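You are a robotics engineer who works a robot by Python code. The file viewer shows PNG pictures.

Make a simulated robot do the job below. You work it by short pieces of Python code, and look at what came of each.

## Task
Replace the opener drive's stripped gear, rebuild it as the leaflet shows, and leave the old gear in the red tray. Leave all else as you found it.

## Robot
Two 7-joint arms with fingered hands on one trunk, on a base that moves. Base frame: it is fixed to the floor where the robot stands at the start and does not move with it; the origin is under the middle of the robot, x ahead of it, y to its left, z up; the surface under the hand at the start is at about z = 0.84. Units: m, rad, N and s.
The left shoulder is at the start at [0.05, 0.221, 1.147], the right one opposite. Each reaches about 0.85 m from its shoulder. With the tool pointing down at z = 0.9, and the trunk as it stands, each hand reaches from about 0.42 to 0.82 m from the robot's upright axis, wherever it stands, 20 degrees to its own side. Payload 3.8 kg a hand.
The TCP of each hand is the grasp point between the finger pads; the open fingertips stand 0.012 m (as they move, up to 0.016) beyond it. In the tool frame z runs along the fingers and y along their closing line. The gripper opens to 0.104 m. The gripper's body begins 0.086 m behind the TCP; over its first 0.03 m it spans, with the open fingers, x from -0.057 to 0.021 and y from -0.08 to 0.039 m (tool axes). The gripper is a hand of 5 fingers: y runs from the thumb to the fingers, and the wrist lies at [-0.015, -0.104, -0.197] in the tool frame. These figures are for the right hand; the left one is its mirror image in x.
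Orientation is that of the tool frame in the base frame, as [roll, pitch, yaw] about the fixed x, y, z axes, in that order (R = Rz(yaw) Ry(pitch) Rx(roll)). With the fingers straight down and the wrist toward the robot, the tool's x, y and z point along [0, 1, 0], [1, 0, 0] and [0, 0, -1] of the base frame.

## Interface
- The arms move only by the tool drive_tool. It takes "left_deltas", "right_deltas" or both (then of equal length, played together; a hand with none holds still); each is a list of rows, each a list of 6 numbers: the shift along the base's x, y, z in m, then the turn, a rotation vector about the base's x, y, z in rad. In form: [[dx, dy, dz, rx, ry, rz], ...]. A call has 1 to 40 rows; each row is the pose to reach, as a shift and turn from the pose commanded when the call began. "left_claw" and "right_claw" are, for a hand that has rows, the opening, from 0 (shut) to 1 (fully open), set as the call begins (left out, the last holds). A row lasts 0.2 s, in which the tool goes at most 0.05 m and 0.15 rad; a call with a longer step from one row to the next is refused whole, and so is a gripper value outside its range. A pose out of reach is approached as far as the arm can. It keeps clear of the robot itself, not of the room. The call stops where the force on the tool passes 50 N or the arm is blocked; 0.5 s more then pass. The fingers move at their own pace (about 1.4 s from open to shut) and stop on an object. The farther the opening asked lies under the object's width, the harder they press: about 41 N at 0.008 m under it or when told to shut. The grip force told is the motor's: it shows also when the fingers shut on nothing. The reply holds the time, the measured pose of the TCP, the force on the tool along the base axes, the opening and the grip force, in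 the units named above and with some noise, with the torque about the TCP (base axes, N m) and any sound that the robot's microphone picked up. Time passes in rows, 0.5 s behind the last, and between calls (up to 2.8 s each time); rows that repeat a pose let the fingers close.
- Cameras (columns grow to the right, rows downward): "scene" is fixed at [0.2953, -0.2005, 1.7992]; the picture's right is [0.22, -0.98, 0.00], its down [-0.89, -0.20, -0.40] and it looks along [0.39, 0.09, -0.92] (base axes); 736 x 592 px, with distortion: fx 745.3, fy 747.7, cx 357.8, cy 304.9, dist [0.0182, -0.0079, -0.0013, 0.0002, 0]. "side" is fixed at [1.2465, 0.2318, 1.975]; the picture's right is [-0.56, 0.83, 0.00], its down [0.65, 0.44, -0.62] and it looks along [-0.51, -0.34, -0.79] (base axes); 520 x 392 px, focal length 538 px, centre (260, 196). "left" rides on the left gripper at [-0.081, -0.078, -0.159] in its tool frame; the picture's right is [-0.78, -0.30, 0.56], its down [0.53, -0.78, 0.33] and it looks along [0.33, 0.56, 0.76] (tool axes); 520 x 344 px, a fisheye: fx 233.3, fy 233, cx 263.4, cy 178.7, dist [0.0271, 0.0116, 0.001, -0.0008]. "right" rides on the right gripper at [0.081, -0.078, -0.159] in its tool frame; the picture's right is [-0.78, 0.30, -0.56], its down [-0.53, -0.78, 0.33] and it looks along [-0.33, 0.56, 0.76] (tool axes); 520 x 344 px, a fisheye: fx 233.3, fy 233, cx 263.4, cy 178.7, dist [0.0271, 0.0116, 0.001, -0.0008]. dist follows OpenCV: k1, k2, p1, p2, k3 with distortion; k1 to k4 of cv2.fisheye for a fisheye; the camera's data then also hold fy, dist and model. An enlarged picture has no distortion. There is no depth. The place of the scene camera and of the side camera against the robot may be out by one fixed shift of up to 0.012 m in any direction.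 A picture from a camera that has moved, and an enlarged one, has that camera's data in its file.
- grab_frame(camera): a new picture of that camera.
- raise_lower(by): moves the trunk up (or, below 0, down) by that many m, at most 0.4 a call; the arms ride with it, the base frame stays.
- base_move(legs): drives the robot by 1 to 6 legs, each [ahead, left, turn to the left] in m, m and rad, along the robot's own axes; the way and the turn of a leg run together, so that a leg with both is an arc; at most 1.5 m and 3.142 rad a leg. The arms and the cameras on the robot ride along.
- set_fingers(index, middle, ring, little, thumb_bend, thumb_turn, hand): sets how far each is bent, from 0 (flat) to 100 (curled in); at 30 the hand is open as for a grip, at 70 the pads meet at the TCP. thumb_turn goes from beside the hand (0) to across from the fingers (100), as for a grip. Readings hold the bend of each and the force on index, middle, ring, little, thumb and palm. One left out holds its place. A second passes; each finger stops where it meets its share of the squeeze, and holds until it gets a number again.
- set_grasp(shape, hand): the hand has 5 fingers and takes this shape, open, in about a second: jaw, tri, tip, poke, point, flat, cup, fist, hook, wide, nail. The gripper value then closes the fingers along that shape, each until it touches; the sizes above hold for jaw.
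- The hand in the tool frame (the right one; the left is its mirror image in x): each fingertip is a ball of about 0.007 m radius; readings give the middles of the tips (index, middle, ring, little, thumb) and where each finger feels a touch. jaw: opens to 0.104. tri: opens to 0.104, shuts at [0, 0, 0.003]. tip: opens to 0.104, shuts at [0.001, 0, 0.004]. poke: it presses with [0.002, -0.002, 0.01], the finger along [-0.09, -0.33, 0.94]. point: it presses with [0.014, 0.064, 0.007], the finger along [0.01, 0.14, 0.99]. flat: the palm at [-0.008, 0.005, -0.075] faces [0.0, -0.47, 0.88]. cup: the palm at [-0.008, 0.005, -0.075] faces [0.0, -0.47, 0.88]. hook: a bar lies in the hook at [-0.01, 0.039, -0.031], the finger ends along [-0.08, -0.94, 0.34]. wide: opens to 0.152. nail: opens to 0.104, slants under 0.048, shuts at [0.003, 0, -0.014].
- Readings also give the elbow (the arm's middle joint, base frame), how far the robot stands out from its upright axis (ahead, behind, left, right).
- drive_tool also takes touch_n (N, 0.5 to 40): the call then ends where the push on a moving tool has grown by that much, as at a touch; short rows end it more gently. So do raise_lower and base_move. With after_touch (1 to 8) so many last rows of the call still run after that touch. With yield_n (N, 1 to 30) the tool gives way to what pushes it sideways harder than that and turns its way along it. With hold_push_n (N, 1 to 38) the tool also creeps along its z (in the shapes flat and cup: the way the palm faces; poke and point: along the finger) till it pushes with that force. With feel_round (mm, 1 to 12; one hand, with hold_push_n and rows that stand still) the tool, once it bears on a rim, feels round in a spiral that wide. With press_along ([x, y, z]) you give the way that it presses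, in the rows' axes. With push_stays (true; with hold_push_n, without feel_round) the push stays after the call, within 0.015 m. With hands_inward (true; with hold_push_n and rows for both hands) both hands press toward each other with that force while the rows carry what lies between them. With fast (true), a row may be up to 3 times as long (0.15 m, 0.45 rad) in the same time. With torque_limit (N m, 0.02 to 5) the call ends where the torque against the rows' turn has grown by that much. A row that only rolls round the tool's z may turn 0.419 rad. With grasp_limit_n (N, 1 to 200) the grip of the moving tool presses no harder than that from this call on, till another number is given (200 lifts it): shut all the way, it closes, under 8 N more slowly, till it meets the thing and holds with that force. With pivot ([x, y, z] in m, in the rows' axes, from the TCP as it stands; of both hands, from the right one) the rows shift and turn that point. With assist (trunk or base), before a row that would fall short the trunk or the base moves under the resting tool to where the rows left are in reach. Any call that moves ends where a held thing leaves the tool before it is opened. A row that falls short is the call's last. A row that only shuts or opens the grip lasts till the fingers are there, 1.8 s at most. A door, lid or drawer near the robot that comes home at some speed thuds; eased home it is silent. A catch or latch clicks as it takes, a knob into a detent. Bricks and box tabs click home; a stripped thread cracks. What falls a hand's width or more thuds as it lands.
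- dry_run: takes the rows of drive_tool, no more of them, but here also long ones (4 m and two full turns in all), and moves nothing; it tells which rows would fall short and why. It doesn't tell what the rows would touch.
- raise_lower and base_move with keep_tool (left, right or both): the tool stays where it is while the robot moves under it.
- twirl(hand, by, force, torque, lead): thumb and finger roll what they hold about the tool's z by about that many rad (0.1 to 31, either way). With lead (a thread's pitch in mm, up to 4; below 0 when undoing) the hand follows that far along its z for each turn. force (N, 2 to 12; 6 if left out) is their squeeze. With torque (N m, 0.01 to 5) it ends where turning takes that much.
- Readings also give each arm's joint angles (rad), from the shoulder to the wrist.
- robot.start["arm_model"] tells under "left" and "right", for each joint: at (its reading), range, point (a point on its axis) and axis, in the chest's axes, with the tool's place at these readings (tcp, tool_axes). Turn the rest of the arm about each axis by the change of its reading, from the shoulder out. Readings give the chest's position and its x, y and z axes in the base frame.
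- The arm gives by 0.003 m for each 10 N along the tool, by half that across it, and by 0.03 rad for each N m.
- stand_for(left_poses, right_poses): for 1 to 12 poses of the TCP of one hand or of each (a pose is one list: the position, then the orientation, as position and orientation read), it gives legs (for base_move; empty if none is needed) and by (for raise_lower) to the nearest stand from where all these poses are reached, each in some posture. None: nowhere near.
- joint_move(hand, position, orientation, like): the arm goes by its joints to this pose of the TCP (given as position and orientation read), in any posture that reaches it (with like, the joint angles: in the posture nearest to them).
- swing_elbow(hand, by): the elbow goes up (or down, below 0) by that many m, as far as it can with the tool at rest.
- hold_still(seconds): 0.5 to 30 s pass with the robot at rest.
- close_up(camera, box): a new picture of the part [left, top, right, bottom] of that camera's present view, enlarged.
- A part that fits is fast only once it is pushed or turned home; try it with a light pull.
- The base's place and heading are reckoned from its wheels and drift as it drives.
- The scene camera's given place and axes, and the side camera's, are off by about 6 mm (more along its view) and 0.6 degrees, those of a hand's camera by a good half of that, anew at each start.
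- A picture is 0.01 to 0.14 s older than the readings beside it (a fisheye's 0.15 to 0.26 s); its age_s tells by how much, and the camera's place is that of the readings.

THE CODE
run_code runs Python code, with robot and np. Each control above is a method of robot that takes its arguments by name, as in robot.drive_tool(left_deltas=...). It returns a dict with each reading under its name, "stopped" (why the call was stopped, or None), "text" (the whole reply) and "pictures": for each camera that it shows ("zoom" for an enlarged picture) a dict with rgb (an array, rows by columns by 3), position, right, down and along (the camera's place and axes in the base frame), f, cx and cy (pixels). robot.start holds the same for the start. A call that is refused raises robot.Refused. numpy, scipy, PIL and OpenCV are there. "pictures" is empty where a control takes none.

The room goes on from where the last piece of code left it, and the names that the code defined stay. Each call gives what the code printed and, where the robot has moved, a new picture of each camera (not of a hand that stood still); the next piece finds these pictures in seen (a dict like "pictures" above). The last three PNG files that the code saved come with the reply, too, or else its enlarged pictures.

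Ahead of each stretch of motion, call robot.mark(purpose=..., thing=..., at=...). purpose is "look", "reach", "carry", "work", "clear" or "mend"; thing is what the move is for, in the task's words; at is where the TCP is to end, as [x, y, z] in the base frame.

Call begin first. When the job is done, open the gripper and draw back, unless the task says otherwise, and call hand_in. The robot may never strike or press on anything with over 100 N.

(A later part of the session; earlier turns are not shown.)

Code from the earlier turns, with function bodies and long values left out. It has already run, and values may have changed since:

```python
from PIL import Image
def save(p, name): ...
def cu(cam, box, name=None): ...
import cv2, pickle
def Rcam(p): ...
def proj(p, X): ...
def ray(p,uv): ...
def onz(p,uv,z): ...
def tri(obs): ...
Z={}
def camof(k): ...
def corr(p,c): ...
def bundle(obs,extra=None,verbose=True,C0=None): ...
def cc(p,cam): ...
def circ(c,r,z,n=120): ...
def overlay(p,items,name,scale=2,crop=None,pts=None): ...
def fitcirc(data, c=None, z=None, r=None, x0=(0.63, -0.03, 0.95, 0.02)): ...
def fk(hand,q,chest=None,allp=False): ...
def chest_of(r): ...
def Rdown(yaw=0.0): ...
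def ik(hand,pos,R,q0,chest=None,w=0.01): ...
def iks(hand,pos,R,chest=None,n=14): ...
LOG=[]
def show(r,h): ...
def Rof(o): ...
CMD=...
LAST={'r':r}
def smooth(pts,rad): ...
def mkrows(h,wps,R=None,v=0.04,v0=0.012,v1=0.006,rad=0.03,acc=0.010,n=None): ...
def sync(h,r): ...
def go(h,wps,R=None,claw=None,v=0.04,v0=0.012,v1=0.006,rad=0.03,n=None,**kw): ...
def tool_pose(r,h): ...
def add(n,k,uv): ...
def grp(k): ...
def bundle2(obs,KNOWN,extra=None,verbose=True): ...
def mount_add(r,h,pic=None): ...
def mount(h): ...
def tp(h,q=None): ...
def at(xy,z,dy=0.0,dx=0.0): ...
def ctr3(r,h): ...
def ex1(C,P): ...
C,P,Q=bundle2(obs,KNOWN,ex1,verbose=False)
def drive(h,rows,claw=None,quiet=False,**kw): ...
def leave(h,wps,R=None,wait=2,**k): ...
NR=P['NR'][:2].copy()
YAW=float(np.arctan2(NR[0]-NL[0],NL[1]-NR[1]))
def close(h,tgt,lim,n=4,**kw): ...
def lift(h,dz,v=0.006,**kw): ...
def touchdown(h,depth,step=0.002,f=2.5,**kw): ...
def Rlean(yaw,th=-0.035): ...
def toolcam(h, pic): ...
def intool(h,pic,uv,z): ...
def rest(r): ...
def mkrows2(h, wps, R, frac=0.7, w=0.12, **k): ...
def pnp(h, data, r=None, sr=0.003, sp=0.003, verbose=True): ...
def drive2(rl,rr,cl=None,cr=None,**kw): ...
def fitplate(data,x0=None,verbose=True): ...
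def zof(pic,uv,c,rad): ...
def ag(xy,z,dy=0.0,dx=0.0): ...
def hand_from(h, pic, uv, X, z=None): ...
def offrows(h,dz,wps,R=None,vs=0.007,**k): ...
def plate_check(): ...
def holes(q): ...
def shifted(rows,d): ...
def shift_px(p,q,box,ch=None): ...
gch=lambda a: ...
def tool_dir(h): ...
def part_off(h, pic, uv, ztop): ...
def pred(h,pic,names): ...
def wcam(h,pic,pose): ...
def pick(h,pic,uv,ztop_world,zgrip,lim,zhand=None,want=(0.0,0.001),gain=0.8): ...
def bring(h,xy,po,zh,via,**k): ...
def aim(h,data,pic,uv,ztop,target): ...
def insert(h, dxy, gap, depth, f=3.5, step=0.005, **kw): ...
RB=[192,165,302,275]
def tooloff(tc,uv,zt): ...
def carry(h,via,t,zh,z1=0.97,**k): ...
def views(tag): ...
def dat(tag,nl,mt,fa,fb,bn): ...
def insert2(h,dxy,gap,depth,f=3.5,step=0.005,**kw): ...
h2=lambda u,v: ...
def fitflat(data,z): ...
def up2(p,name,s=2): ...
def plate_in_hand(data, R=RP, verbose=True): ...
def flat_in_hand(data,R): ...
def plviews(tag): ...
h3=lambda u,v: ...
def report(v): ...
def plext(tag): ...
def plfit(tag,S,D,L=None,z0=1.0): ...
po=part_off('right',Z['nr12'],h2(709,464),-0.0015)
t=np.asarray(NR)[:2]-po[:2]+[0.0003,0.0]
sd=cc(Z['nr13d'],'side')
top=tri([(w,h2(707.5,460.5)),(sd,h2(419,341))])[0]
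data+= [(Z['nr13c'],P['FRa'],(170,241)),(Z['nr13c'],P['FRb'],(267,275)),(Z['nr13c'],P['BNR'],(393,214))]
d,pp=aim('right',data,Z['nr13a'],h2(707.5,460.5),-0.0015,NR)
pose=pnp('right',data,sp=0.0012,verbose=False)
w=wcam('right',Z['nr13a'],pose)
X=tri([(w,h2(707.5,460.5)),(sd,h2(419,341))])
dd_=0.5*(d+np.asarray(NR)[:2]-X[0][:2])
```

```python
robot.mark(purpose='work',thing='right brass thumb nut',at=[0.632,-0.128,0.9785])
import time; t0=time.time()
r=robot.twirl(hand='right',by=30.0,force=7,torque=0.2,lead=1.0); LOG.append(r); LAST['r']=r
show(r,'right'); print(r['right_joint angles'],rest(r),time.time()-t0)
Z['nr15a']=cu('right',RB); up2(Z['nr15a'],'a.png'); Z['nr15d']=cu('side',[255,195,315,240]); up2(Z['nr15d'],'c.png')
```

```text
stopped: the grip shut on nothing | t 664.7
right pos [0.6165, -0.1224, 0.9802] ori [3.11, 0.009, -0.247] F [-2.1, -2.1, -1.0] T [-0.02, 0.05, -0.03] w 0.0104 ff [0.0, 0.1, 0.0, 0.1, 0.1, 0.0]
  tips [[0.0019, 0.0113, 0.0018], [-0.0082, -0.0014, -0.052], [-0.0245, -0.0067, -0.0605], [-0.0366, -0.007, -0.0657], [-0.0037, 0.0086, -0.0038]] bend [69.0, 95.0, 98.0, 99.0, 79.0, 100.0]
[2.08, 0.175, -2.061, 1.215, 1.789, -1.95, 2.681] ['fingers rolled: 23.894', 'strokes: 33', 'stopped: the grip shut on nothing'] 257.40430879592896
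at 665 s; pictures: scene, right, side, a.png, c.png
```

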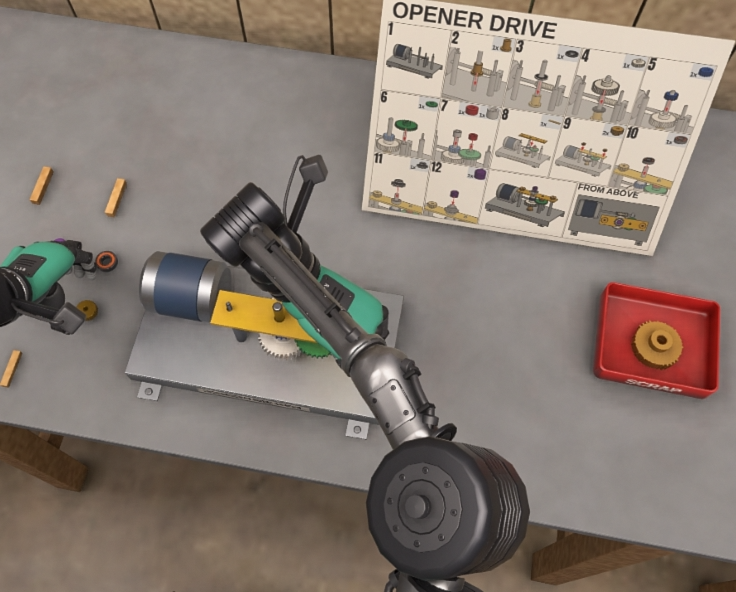

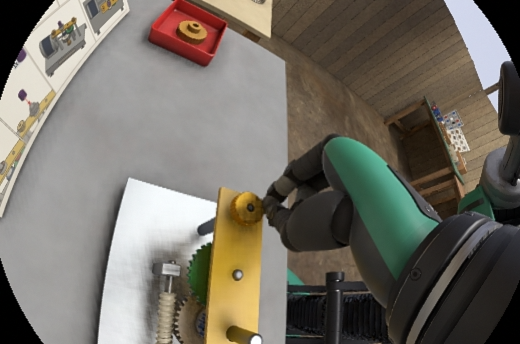

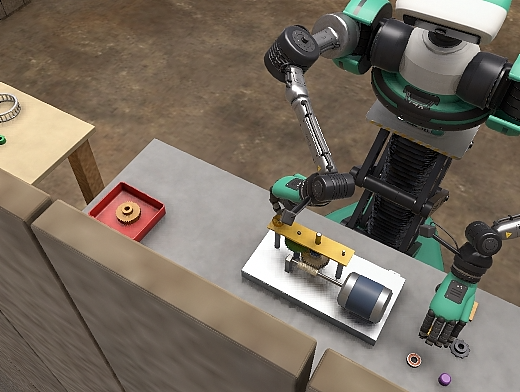

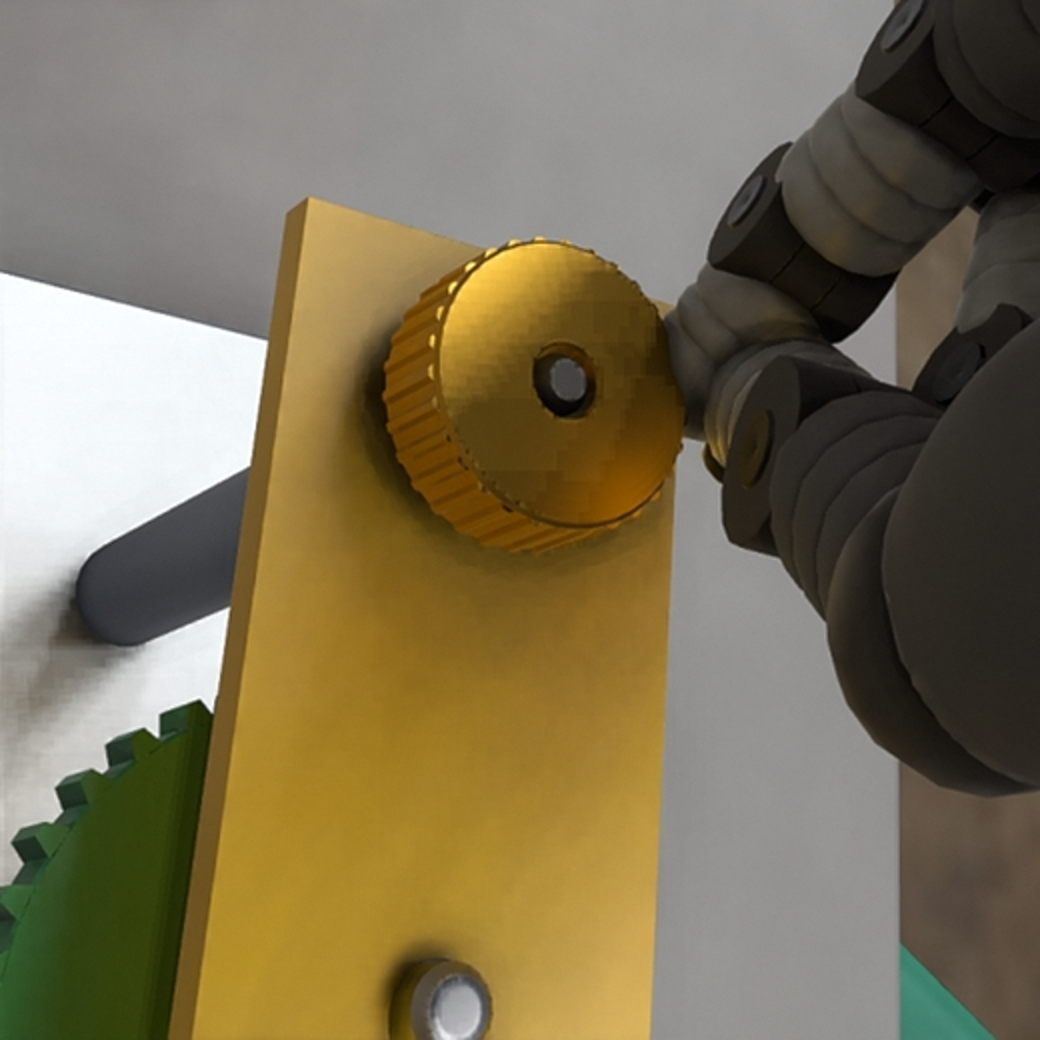

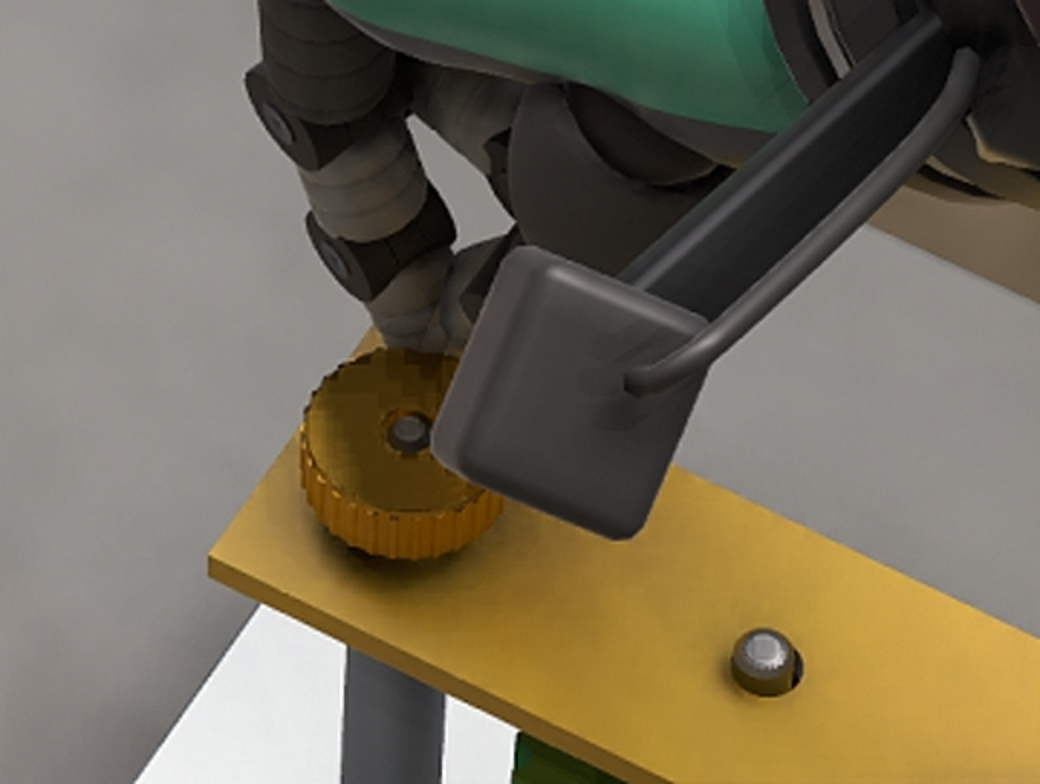

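```python
print(r['text'])
for k in Z:
    if k[:2] in ('sd',) and int(k[2:])<8: print(k,np.asarray(Z[k]['rgb']).shape,round(Z[k]['f']),np.round(proj(cc(Z[k],'side'),P['NR']),1))
for k in ['nr0','nr1','nl0','r17','r16']: print(k,np.asarray(Z[k]['rgb']).shape,round(Z[k]['f']),np.round(Z[k]['position'],3))
Z['nr15z']=cu('right',[225,185,275,235]); up2(Z['nr15z'],'a.png'); up2(Z['nr0'],'b.png')
```

```text
t: 664.7
left_position: [0.6197, 0.2576, 0.8901]
left_orientation: [3.138, 0.002, 1.623]
left_force: [-0.2, -0.9, 0.1]
left_mean force: [0.14, -0.05, -0.14]
left_ft_torque: [0.0, -0.02, 0.01]
left_width: 0.0641
left_finger_force: 0.0
left_shape: jaw
left_bend: [46.0, 45.0, 46.0, 45.0, 45.0, 100.0]
left_finger forces: [0.0, 0.1, 0.0, 0.1, 0.0, 0.0]
left_fingertips: [[-0.0064, 0.0388, 0.0035], [0.0108, 0.0387, 0.004], [0.0275, 0.0387, -0.0005], [0.0411, 0.0411, -0.0116], [0.0002, -0.0398, 0.0034]]
left_joint angles: [2.035, 1.129, -2.117, 1.977, 0.988, -0.922, 1.147]
left_elbow: [0.2745, 0.4762, 1.1771]
right_position: [0.6165, -0.1224, 0.9802]
right_orientation: [3.11, 0.009, -0.247]
right_force: [-2.1, -2.1, -1.0]
right_mean force: [-6.97, -3.17, 1.33]
right_ft_torque: [-0.02, 0.05, -0.03]
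right_width: 0.0104
right_finger_force: 41.2
right_shape: tip
right_bend: [69.0, 95.0, 98.0, 99.0, 79.0, 100.0]
right_finger forces: [0.0, 0.1, 0.0, 0.1, 0.1, 0.0]
right_fingertips: [[0.0019, 0.0113, 0.0018], [-0.0082, -0.0014, -0.052], [-0.0245, -0.0067, -0.0605], [-0.0366, -0.007, -0.0657], [-0.0037, 0.0086, -0.0038]]
right_joint angles: [2.08, 0.175, -2.061, 1.215, 1.789, -1.95, 2.681]
right_elbow: [0.4082, -0.2444, 1.2361]
trunk travel left (down, up): [-0.224, 0.232]
robot x, y, heading: [0.0784, -0.0002, -0.0]
stands out: [0.61, 0.36, 0.549, 0.325]
chest position: [0.0896, 0.0007, 1.1499]
chest axes: [[0.9898, -0.0007, -0.1421], [0.0007, 1.0, 0.0003], [0.1421, -0.0004, 0.9898]]
fingers rolled: 23.894
strokes: 33
stopped: the grip shut on nothing
sd1 (392, 520, 3) 2917 [[89.4 63.5]]
sd2 (392, 520, 3) 2917 [[533.5 -82.7]]
sd3 (392, 520, 3) 2000 [[-265.6 -130.7]]
sd4 (392, 520, 3) 3219 [[20.8 28.9]]
sd5 (392, 520, 3) 3219 [[  2.9 148.4]]
sd6 (392, 520, 3) 3219 [[20.8 88.7]]
sd7 (392, 520, 3) 2543 [[ 97.  115.9]]
nr0 (520, 520, 3) 1019 [ 0.551 -0.052  1.137]
nr1 (520, 520, 3) 1019 [ 0.627 -0.244  1.138]
nl0 (520, 520, 3) 1018 [ 0.554 -0.048  1.138]
r17 (520, 520, 3) 1940 [ 0.551 -0.052  1.137]
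r16 (520, 520, 3) 1318 [ 0.551 -0.051  1.198]
at 665 s; pictures: a.png, b.png
```

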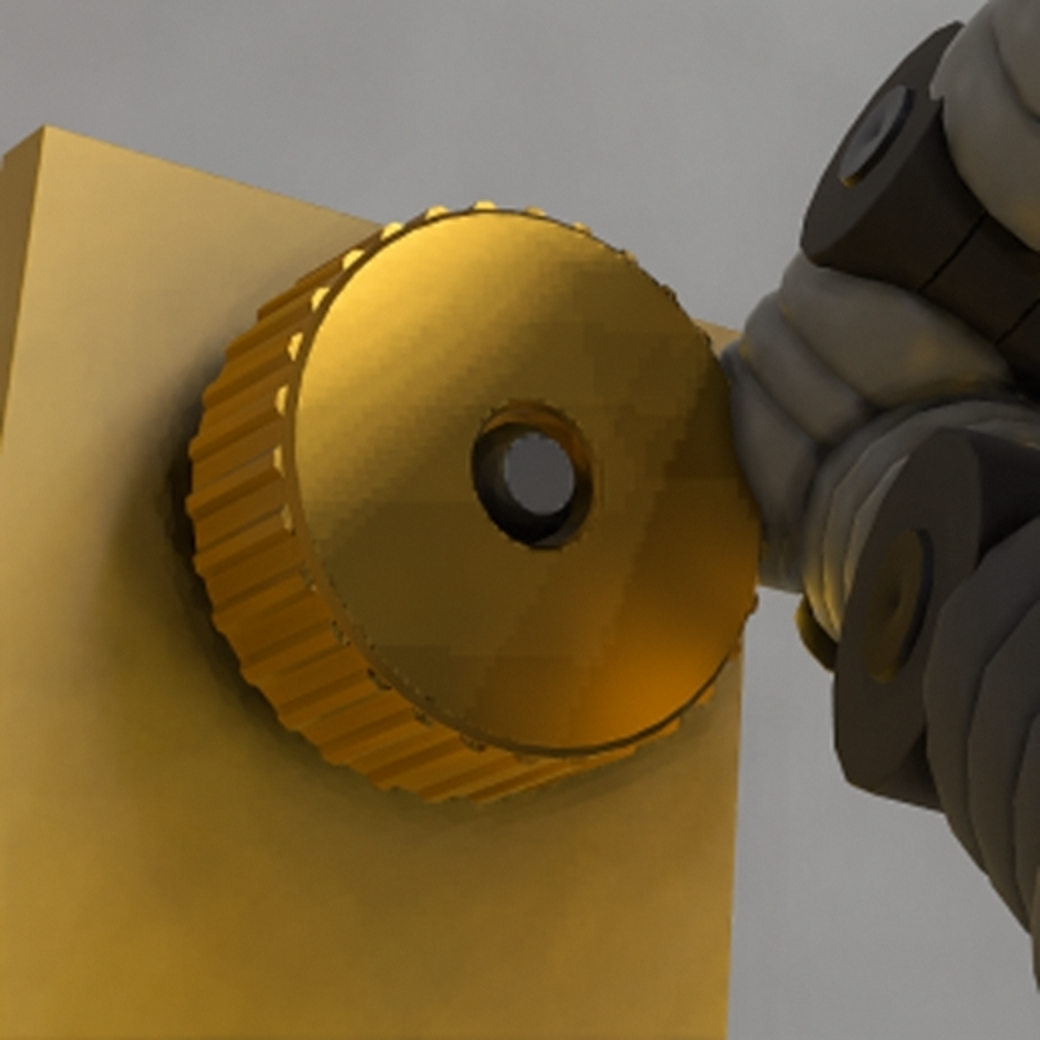

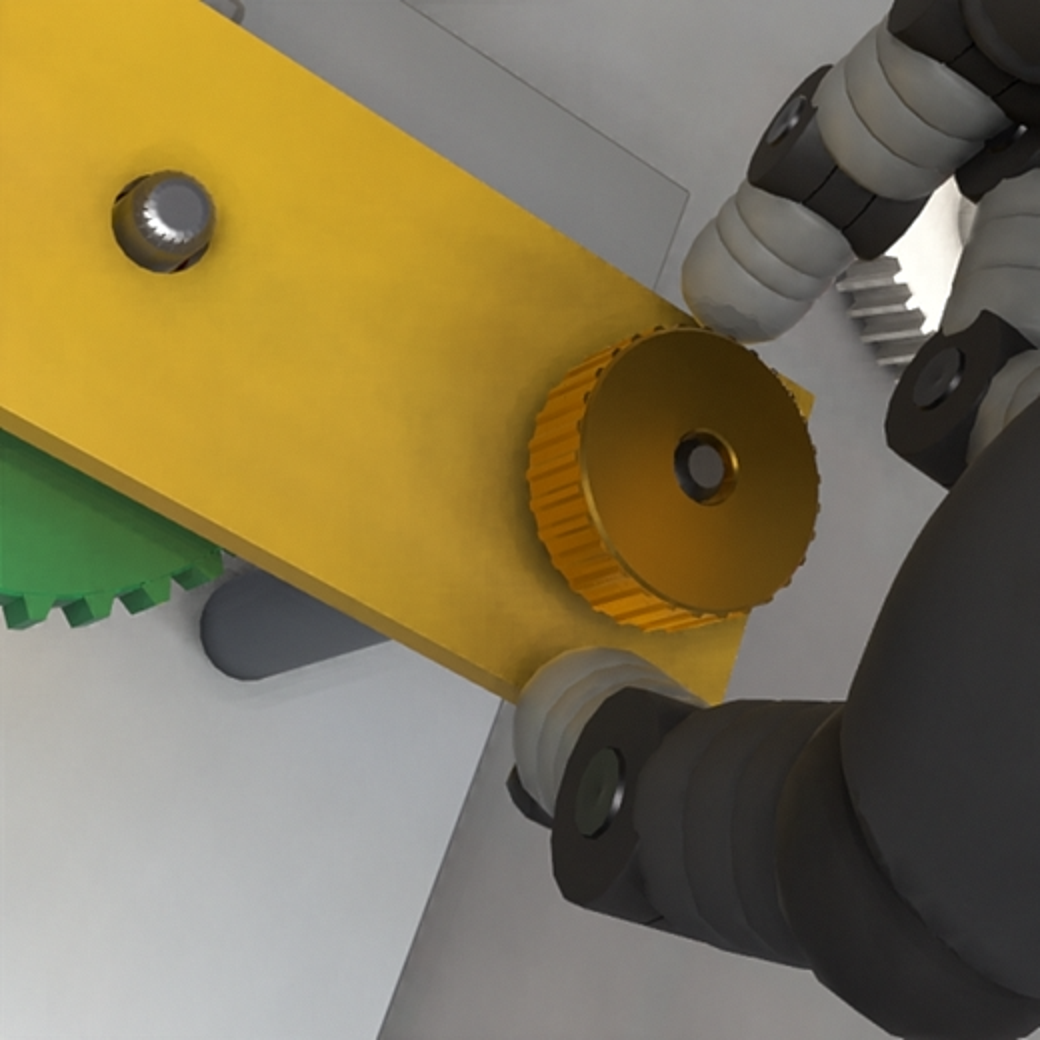

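```python
p=Z['sd1']; s=p['f']/538; print(s,260-(p['cx']+0.5)/s+0.5,196-(p['cy']+0.5)/s+0.5,520/s,392/s)
def warp_to(p,q):
    # picture p resampled into the pixel grid of q (same camera)
    H,W=np.asarray(q['rgb']).shape[:2]; u,v=np.meshgrid(np.arange(W),np.arange(H))
    x=((u-q['cx'])*p['f']/q['f']+p['cx']).astype(np.float32); y=((v-q['cy'])*p.get('fy',p['f'])/q.get('fy',q['f'])+p['cy']).astype(np.float32)
    return cv2.remap(np.asarray(p['rgb']).astype(np.uint8),x,y,cv2.INTER_CUBIC)
q=cu('side',[266,211,292,231])
A=warp_to(Z['sd1'],q); B=np.asarray(q['rgb']).astype(np.uint8)
im=np.hstack([A,B]); im=cv2.resize(im,None,fx=1.5,fy=1.5,interpolation=cv2.INTER_CUBIC)
for y in range(0,im.shape[0],60): cv2.line(im,(0,y),(im.shape[1],y),(0,255,255),1)
Image.fromarray(im).save('a.png')
```

```text
5.421747211895911 262.3997565909013 208.21209160410024 95.91004148239568 72.30141588672906
at 665 s; pictures: a.png
```

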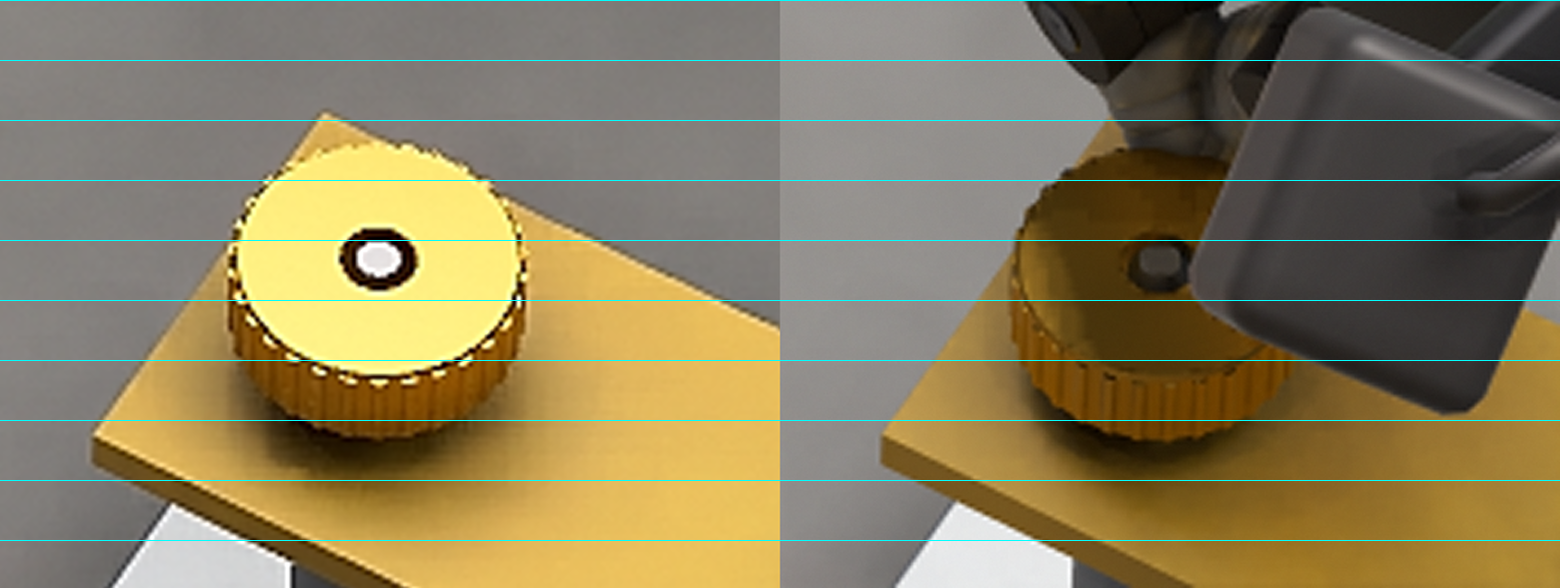

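```python
sync('right',r)
robot.mark(purpose='mend',thing='right brass thumb nut',at=[0.632,-0.1284,0.9785])
p0,R0=CMD['right'][0].copy(),CMD['right'][1].copy()
back=-0.005*R0[:,0]; back[2]=0
pre=[np.r_[back+[0,0,z],0,0,0].tolist() for z in (0.003,0.011,0.021)]
CMD['right'][0]=p0+back+[0,0,0.021]
tg=np.array([0.6320,-0.1284])
r2=mkrows2('right',[at(tg,1.008),at(tg,0.996)],Rdown(YAW),frac=0.95,w=0.14,v=0.02,v0=0.004,v1=0.002,rad=0.008)
CMD['right'][0]=p0
off=back+[0,0,0.021]
rows=pre+[(np.array(a[:3])+off).tolist()+a[3:] for a in r2]
print(len(rows)); print(np.round(np.array(rows)[:,:3]+p0,3).tolist())
d=robot.dry_run(right_deltas=rows); print(d['text'])
```

```text
21
[[0.612, -0.121, 0.983], [0.612, -0.121, 0.991], [0.612, -0.121, 1.001], [0.612, -0.121, 1.001], [0.613, -0.122, 1.002], [0.615, -0.122, 1.002], [0.616, -0.123, 1.003], [0.618, -0.123, 1.003], [0.62, -0.124, 1.004], [0.622, -0.125, 1.005], [0.624, -0.126, 1.005], [0.627, -0.127, 1.006], [0.629, -0.127, 1.006], [0.631, -0.128, 1.005], [0.632, -0.128, 1.003], [0.632, -0.128, 1.001], [0.632, -0.128, 0.999], [0.632, -0.128, 0.998], [0.632, -0.128, 0.997], [0.632, -0.128, 0.996], [0.632, -0.128, 0.996]]
every row is in reach
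right fingertips at the last pose, as now bent (base frame): [[0.645, -0.127, 0.993], [0.63, -0.138, 1.045], [0.627, -0.154, 1.054], [0.626, -0.165, 1.06], [0.637, -0.132, 0.996]]
at 665 s; pictures: scene, side
```

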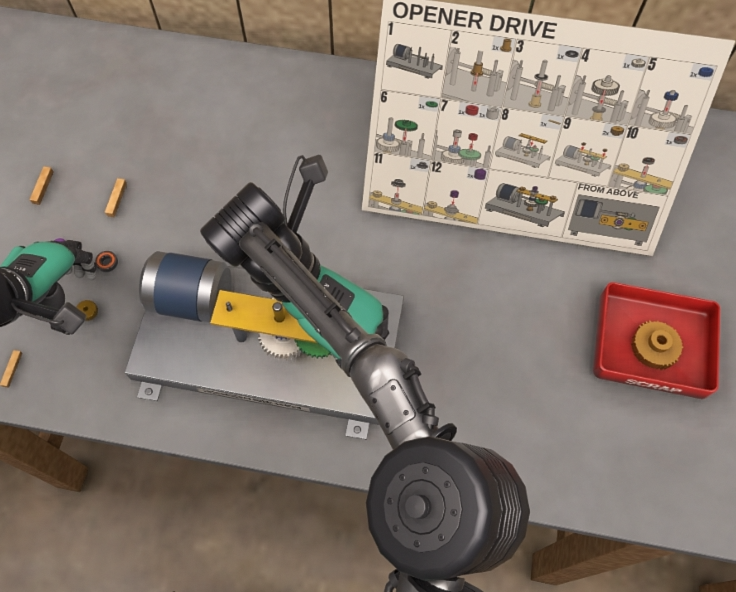

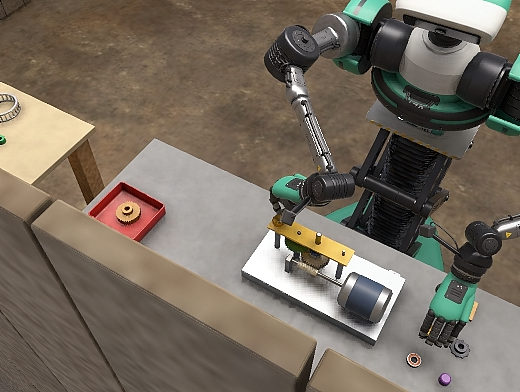

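```python
r=drive('right',rows,claw=0.040,grasp_limit_n=12); print(tp('right')[0])
Z['nr16a']=cu('right',RB); up2(Z['nr16a'],'a.png')
d=robot.dry_run(right_deltas=[[0,0,0,0,0,0]]); print(d['text'])
```

```text
stopped: None | t 669.6
right pos [0.632, -0.1277, 0.9947] ori [-3.14, 0.0, 1.619] F [-0.2, 0.5, 0.1] T [0.01, 0.02, 0.01] w 0.0379 ff [0.0, 0.0, 0.0, 0.0, 0.0, 0.0]
  tips [[-0.0011, 0.027, 0.0039], [-0.0092, -0.0025, -0.0469], [-0.0251, -0.0065, -0.0556], [-0.0358, -0.0073, -0.0621], [0.0003, -0.0278, 0.0033]] bend [54.0, 93.0, 95.0, 96.0, 55.0, 100.0]
  cmd [ 0.632  -0.1284  0.996 ] q [2.262, 0.771, -2.07, 1.908, 1.304, -1.038, 1.18] touch None meanF None grip 0.1
[ 0.6317 -0.1281  0.9954]
every row is in reach
right fingertips at the last pose, as now bent (base frame): [[0.659, -0.127, 0.992], [0.63, -0.138, 1.043], [0.627, -0.154, 1.052], [0.626, -0.165, 1.058], [0.604, -0.13, 0.993]]
at 670 s; pictures: scene, right, side, a.png
```

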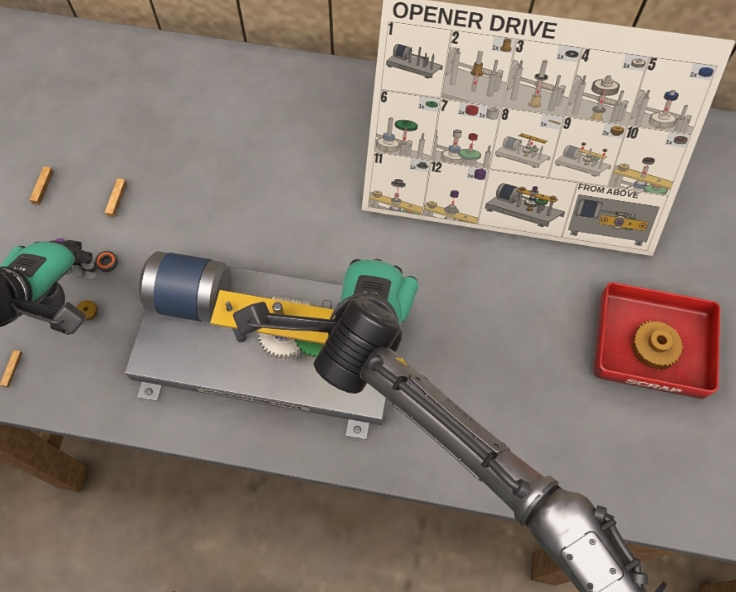

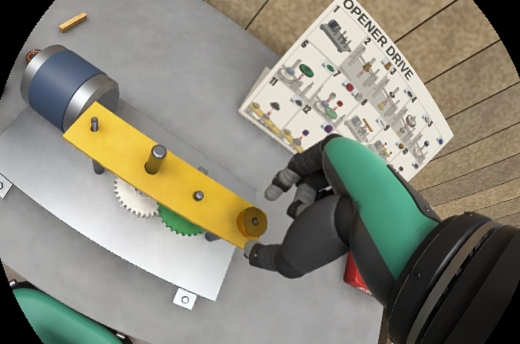

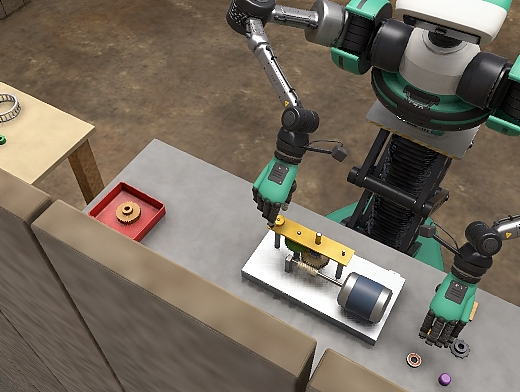

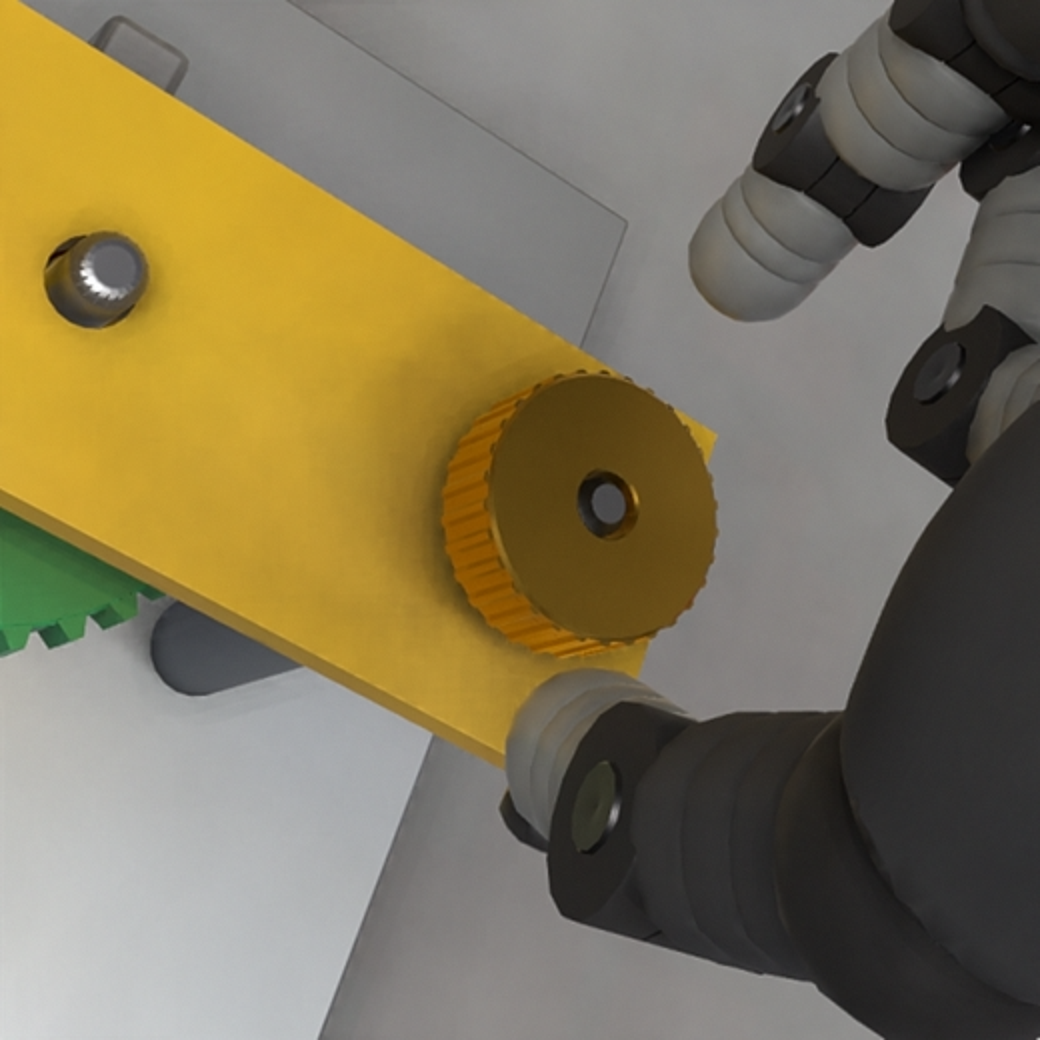

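```python
po=part_off('right',Z['nr16a'],h2(608,504),0.9955-0.9795); print(po)
d=po[:2]-(CMD['right'][1]@np.array([0.0003,0,0]))[:2]
robot.mark(purpose='work',thing='right brass thumb nut',at=[0.632,-0.1284,0.979])
rows=[[float(d[0]),float(d[1]),-z,0,0,0] for z in (0.004,0.010,0.015,0.017)]
r=drive('right',rows,quiet=True)
r=drive('right',[[0]*6]*3,claw=0.0,grasp_limit_n=12)
Z['nr17a']=cu('right',RB); up2(Z['nr17a'],'a.png'); Z['nr17d']=cu('side',[266,211,292,231])
R_before=CMD['right'][1].copy()
r=drive('right',[[0,0,0,0,0,-0.04*k] for k in range(1,16)],torque_limit=0.15)
Z['nr18a']=cu('right',RB); up2(Z['nr18a'],'b.png'); Z['nr18d']=cu('side',[266,211,292,231])
Image.fromarray(np.hstack([np.asarray(Z['nr17d']['rgb']),np.asarray(Z['nr18d']['rgb'])]).astype(np.uint8)).save('c.png')
```

```text
[-0.0005  0.0008 -0.016 ]
stopped: None | t 672.7
right pos [0.6322, -0.1286, 0.9777] ori [-3.141, -0.002, 1.618] F [0.8, -1.3, -0.2] T [0.01, -0.05, -0.01] w 0.0216 ff [11.2, 0.1, 0.0, 0.1, 10.4, 0.0]
  tips [[-0.0005, 0.0168, 0.0036], [-0.008, -0.0027, -0.0529], [-0.0239, -0.0067, -0.0611], [-0.036, -0.0074, -0.0656], [-0.0004, -0.019, 0.0026]] bend [62.0, 97.0, 99.0, 100.0, 61.0, 100.0]
  cmd [ 0.6315 -0.1279  0.979 ] q [2.253, 0.761, -2.107, 1.913, 1.271, -1.005, 1.216] touch [[0.0002, 0.0127, 0.0031], None, None, None, [-0.0005, -0.0135, 0.002]] meanF [0.34, 0.1, -0.16] grip 12.0
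stopped: stopped in row 8 (right hand): the torque grew by the amount asked; the commanded pose is now the measured one | t 675.3
right pos [0.6322, -0.1286, 0.9777] ori [3.14, -0.003, 1.344] F [2.3, 0.1, 0.0] T [-0.01, 0.0, 0.15] w 0.0217 ff [13.4, 0.1, 0.1, 0.1, 11.0, 0.0]
  tips [[0.001, 0.0176, 0.0045], [-0.0075, -0.0022, -0.0592], [-0.0251, -0.004, -0.066], [-0.0364, -0.0057, -0.0701], [-0.0019, -0.0188, 0.0025]] bend [62.0, 100.0, 100.0, 100.0, 62.0, 100.0]
  cmd [ 0.6315 -0.1279  0.979 ] q [2.246, 0.679, -2.093, 1.895, 1.241, -1.178, 1.515] touch [[0.0, 0.0126, 0.0037], None, None, None, [-0.0011, -0.0135, 0.0031]] meanF None grip 11.8
at 675 s; pictures: scene, right, side, a.png, b.png, c.png
```

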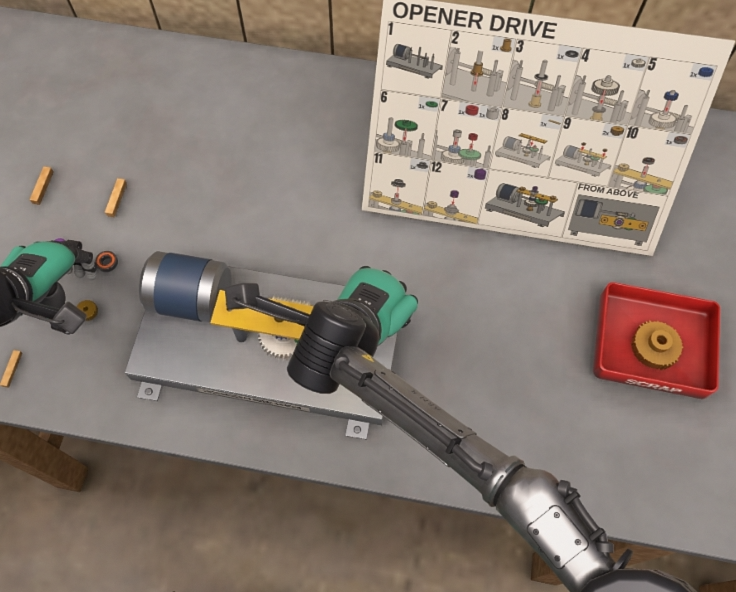

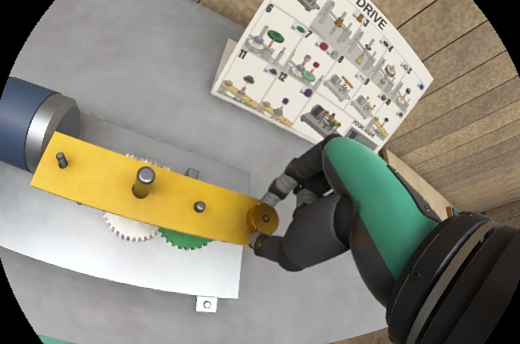

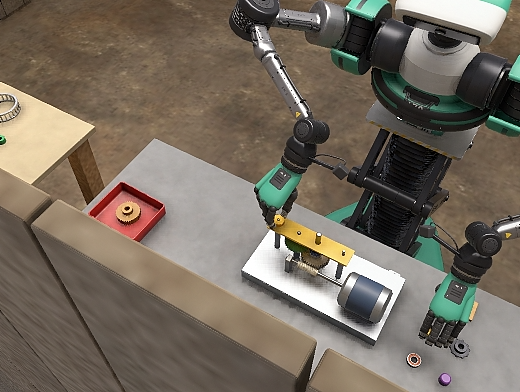

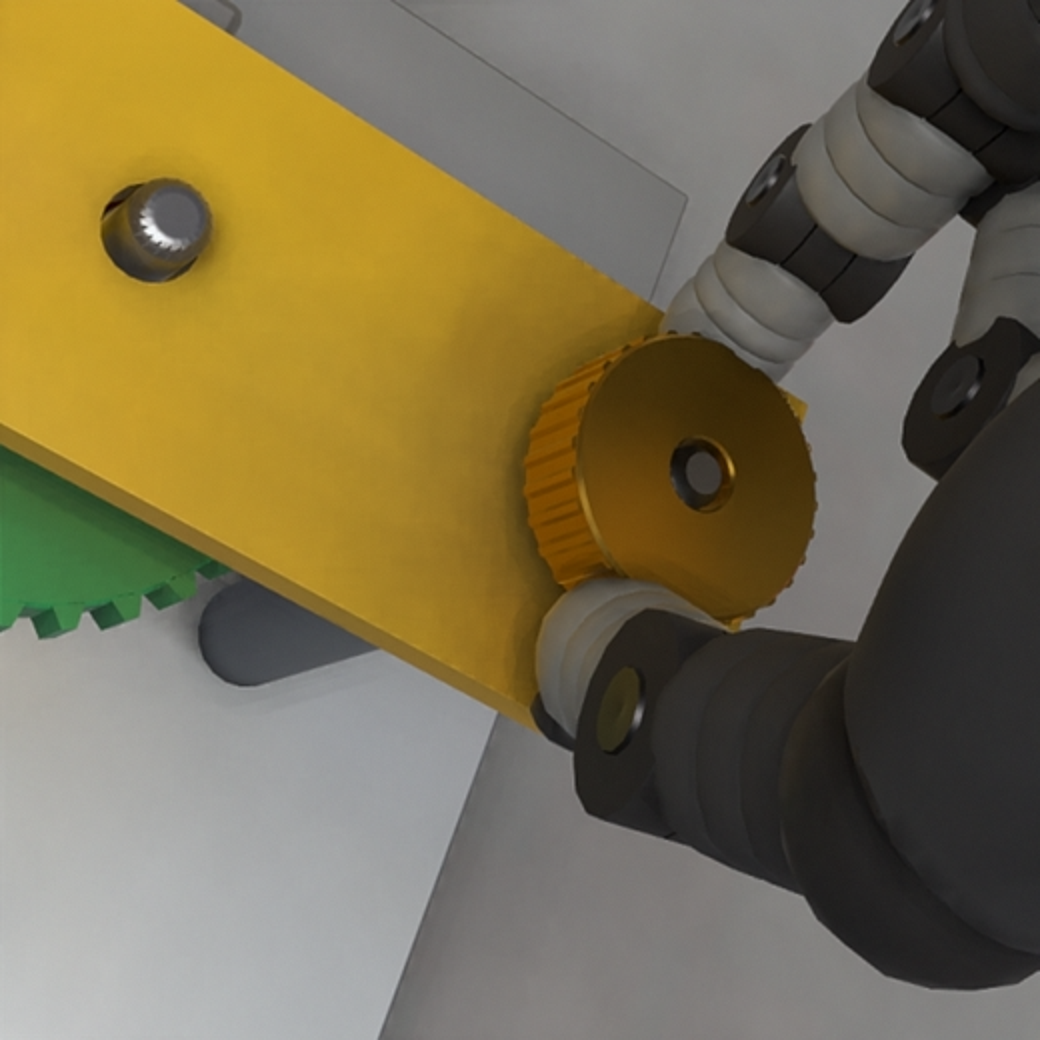

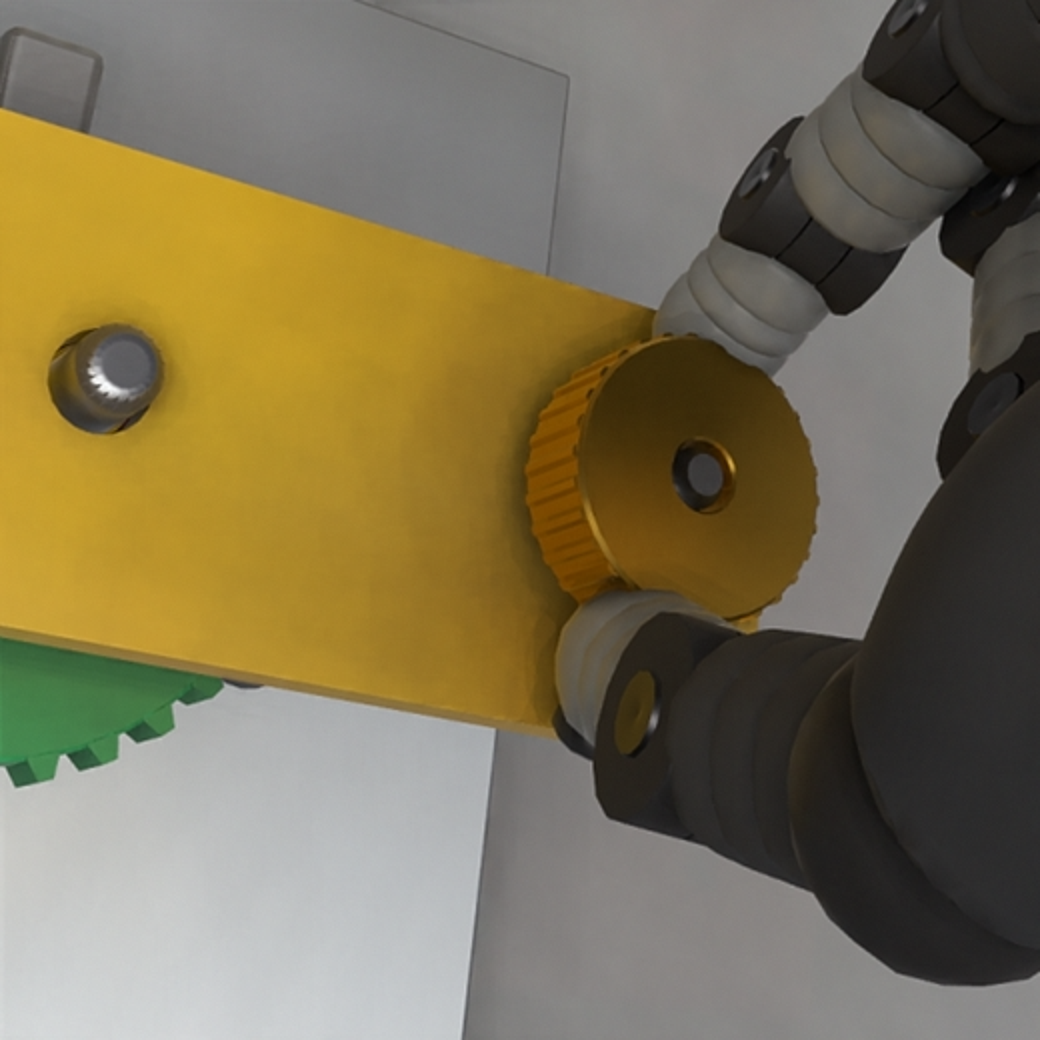

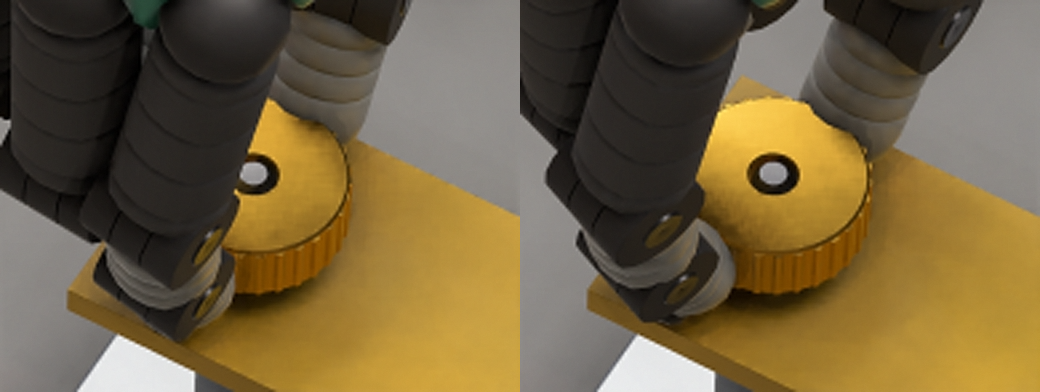

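```python
sync('right',r)
RREST=np.array([0.56,-0.32,1.05])
robot.mark(purpose='clear',thing='right brass thumb nut',at=RREST.tolist())
p0=CMD['right'][0].copy()
CMD['right'][0]=p0+[0,0,0.028]
r2=mkrows2('right',[at(p0[:2],1.04),RREST],Rdown(0.1),frac=0.9,v=0.04,v0=0.016,v1=0.006,rad=0.03)
CMD['right'][0]=p0
rows=[[0,0,z,0,0,0] for z in (0.0,0.0003,0.001,0.005,0.014,0.028)]+[[a[0],a[1],a[2]+0.028]+a[3:] for a in r2]
r=drive('right',rows,claw=0.06)
robot.mark(purpose='reach',thing='left brass thumb nut',at=[0.6208,0.2583,0.854])
r=robot.set_grasp(shape='tip',hand='left'); LOG.append(r); show(r,'left'); print(tp('left')[0])
LB=[225,165,335,275]
Z['nl10']=cu('left',LB); up2(Z['nl10'],'a.png'); Z['sc37']=cu('scene',[210,265,390,380],'b.png')
```

```text
stopped: None | t 679.7
right pos [0.5614, -0.3176, 1.0514] ori [-3.142, 0.002, 1.671] F [0.1, 0.1, 0.7] T [0.02, -0.02, 0.04] w 0.0601 ff [0.0, 0.0, 0.1, 0.1, 0.1, 0.0]
  tips [[0.0007, 0.0372, 0.0033], [-0.0086, -0.004, -0.0471], [-0.0252, -0.0067, -0.056], [-0.0363, -0.009, -0.0623], [0.0002, -0.0383, 0.0032]] bend [47.0, 93.0, 95.0, 96.0, 47.0, 100.0]
  cmd [ 0.56 -0.32  1.05] q [2.449, 1.456, -2.018, 2.08, 1.452, -1.222, 0.55] touch None meanF None grip 0.0
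stopped: None | t 680.6
left pos [0.6199, 0.2576, 0.8899] ori [3.137, 0.002, 1.622] F [-0.2, -0.2, -0.4] T [0.02, -0.01, -0.04] w 0.1034 ff [0.0, 0.1, 0.0, 0.1, 0.0, 0.0]
  tips [[-0.0004, 0.058, 0.0024], [0.0086, -0.0042, -0.0448], [0.025, -0.0068, -0.0508], [0.037, -0.0087, -0.0561], [-0.0002, -0.0596, 0.0019]] bend [31.0, 92.0, 93.0, 92.0, 30.0, 97.0]
[0.6199 0.2579 0.8908]
at 681 s; pictures: scene, right, left, side, a.png, b.png
```

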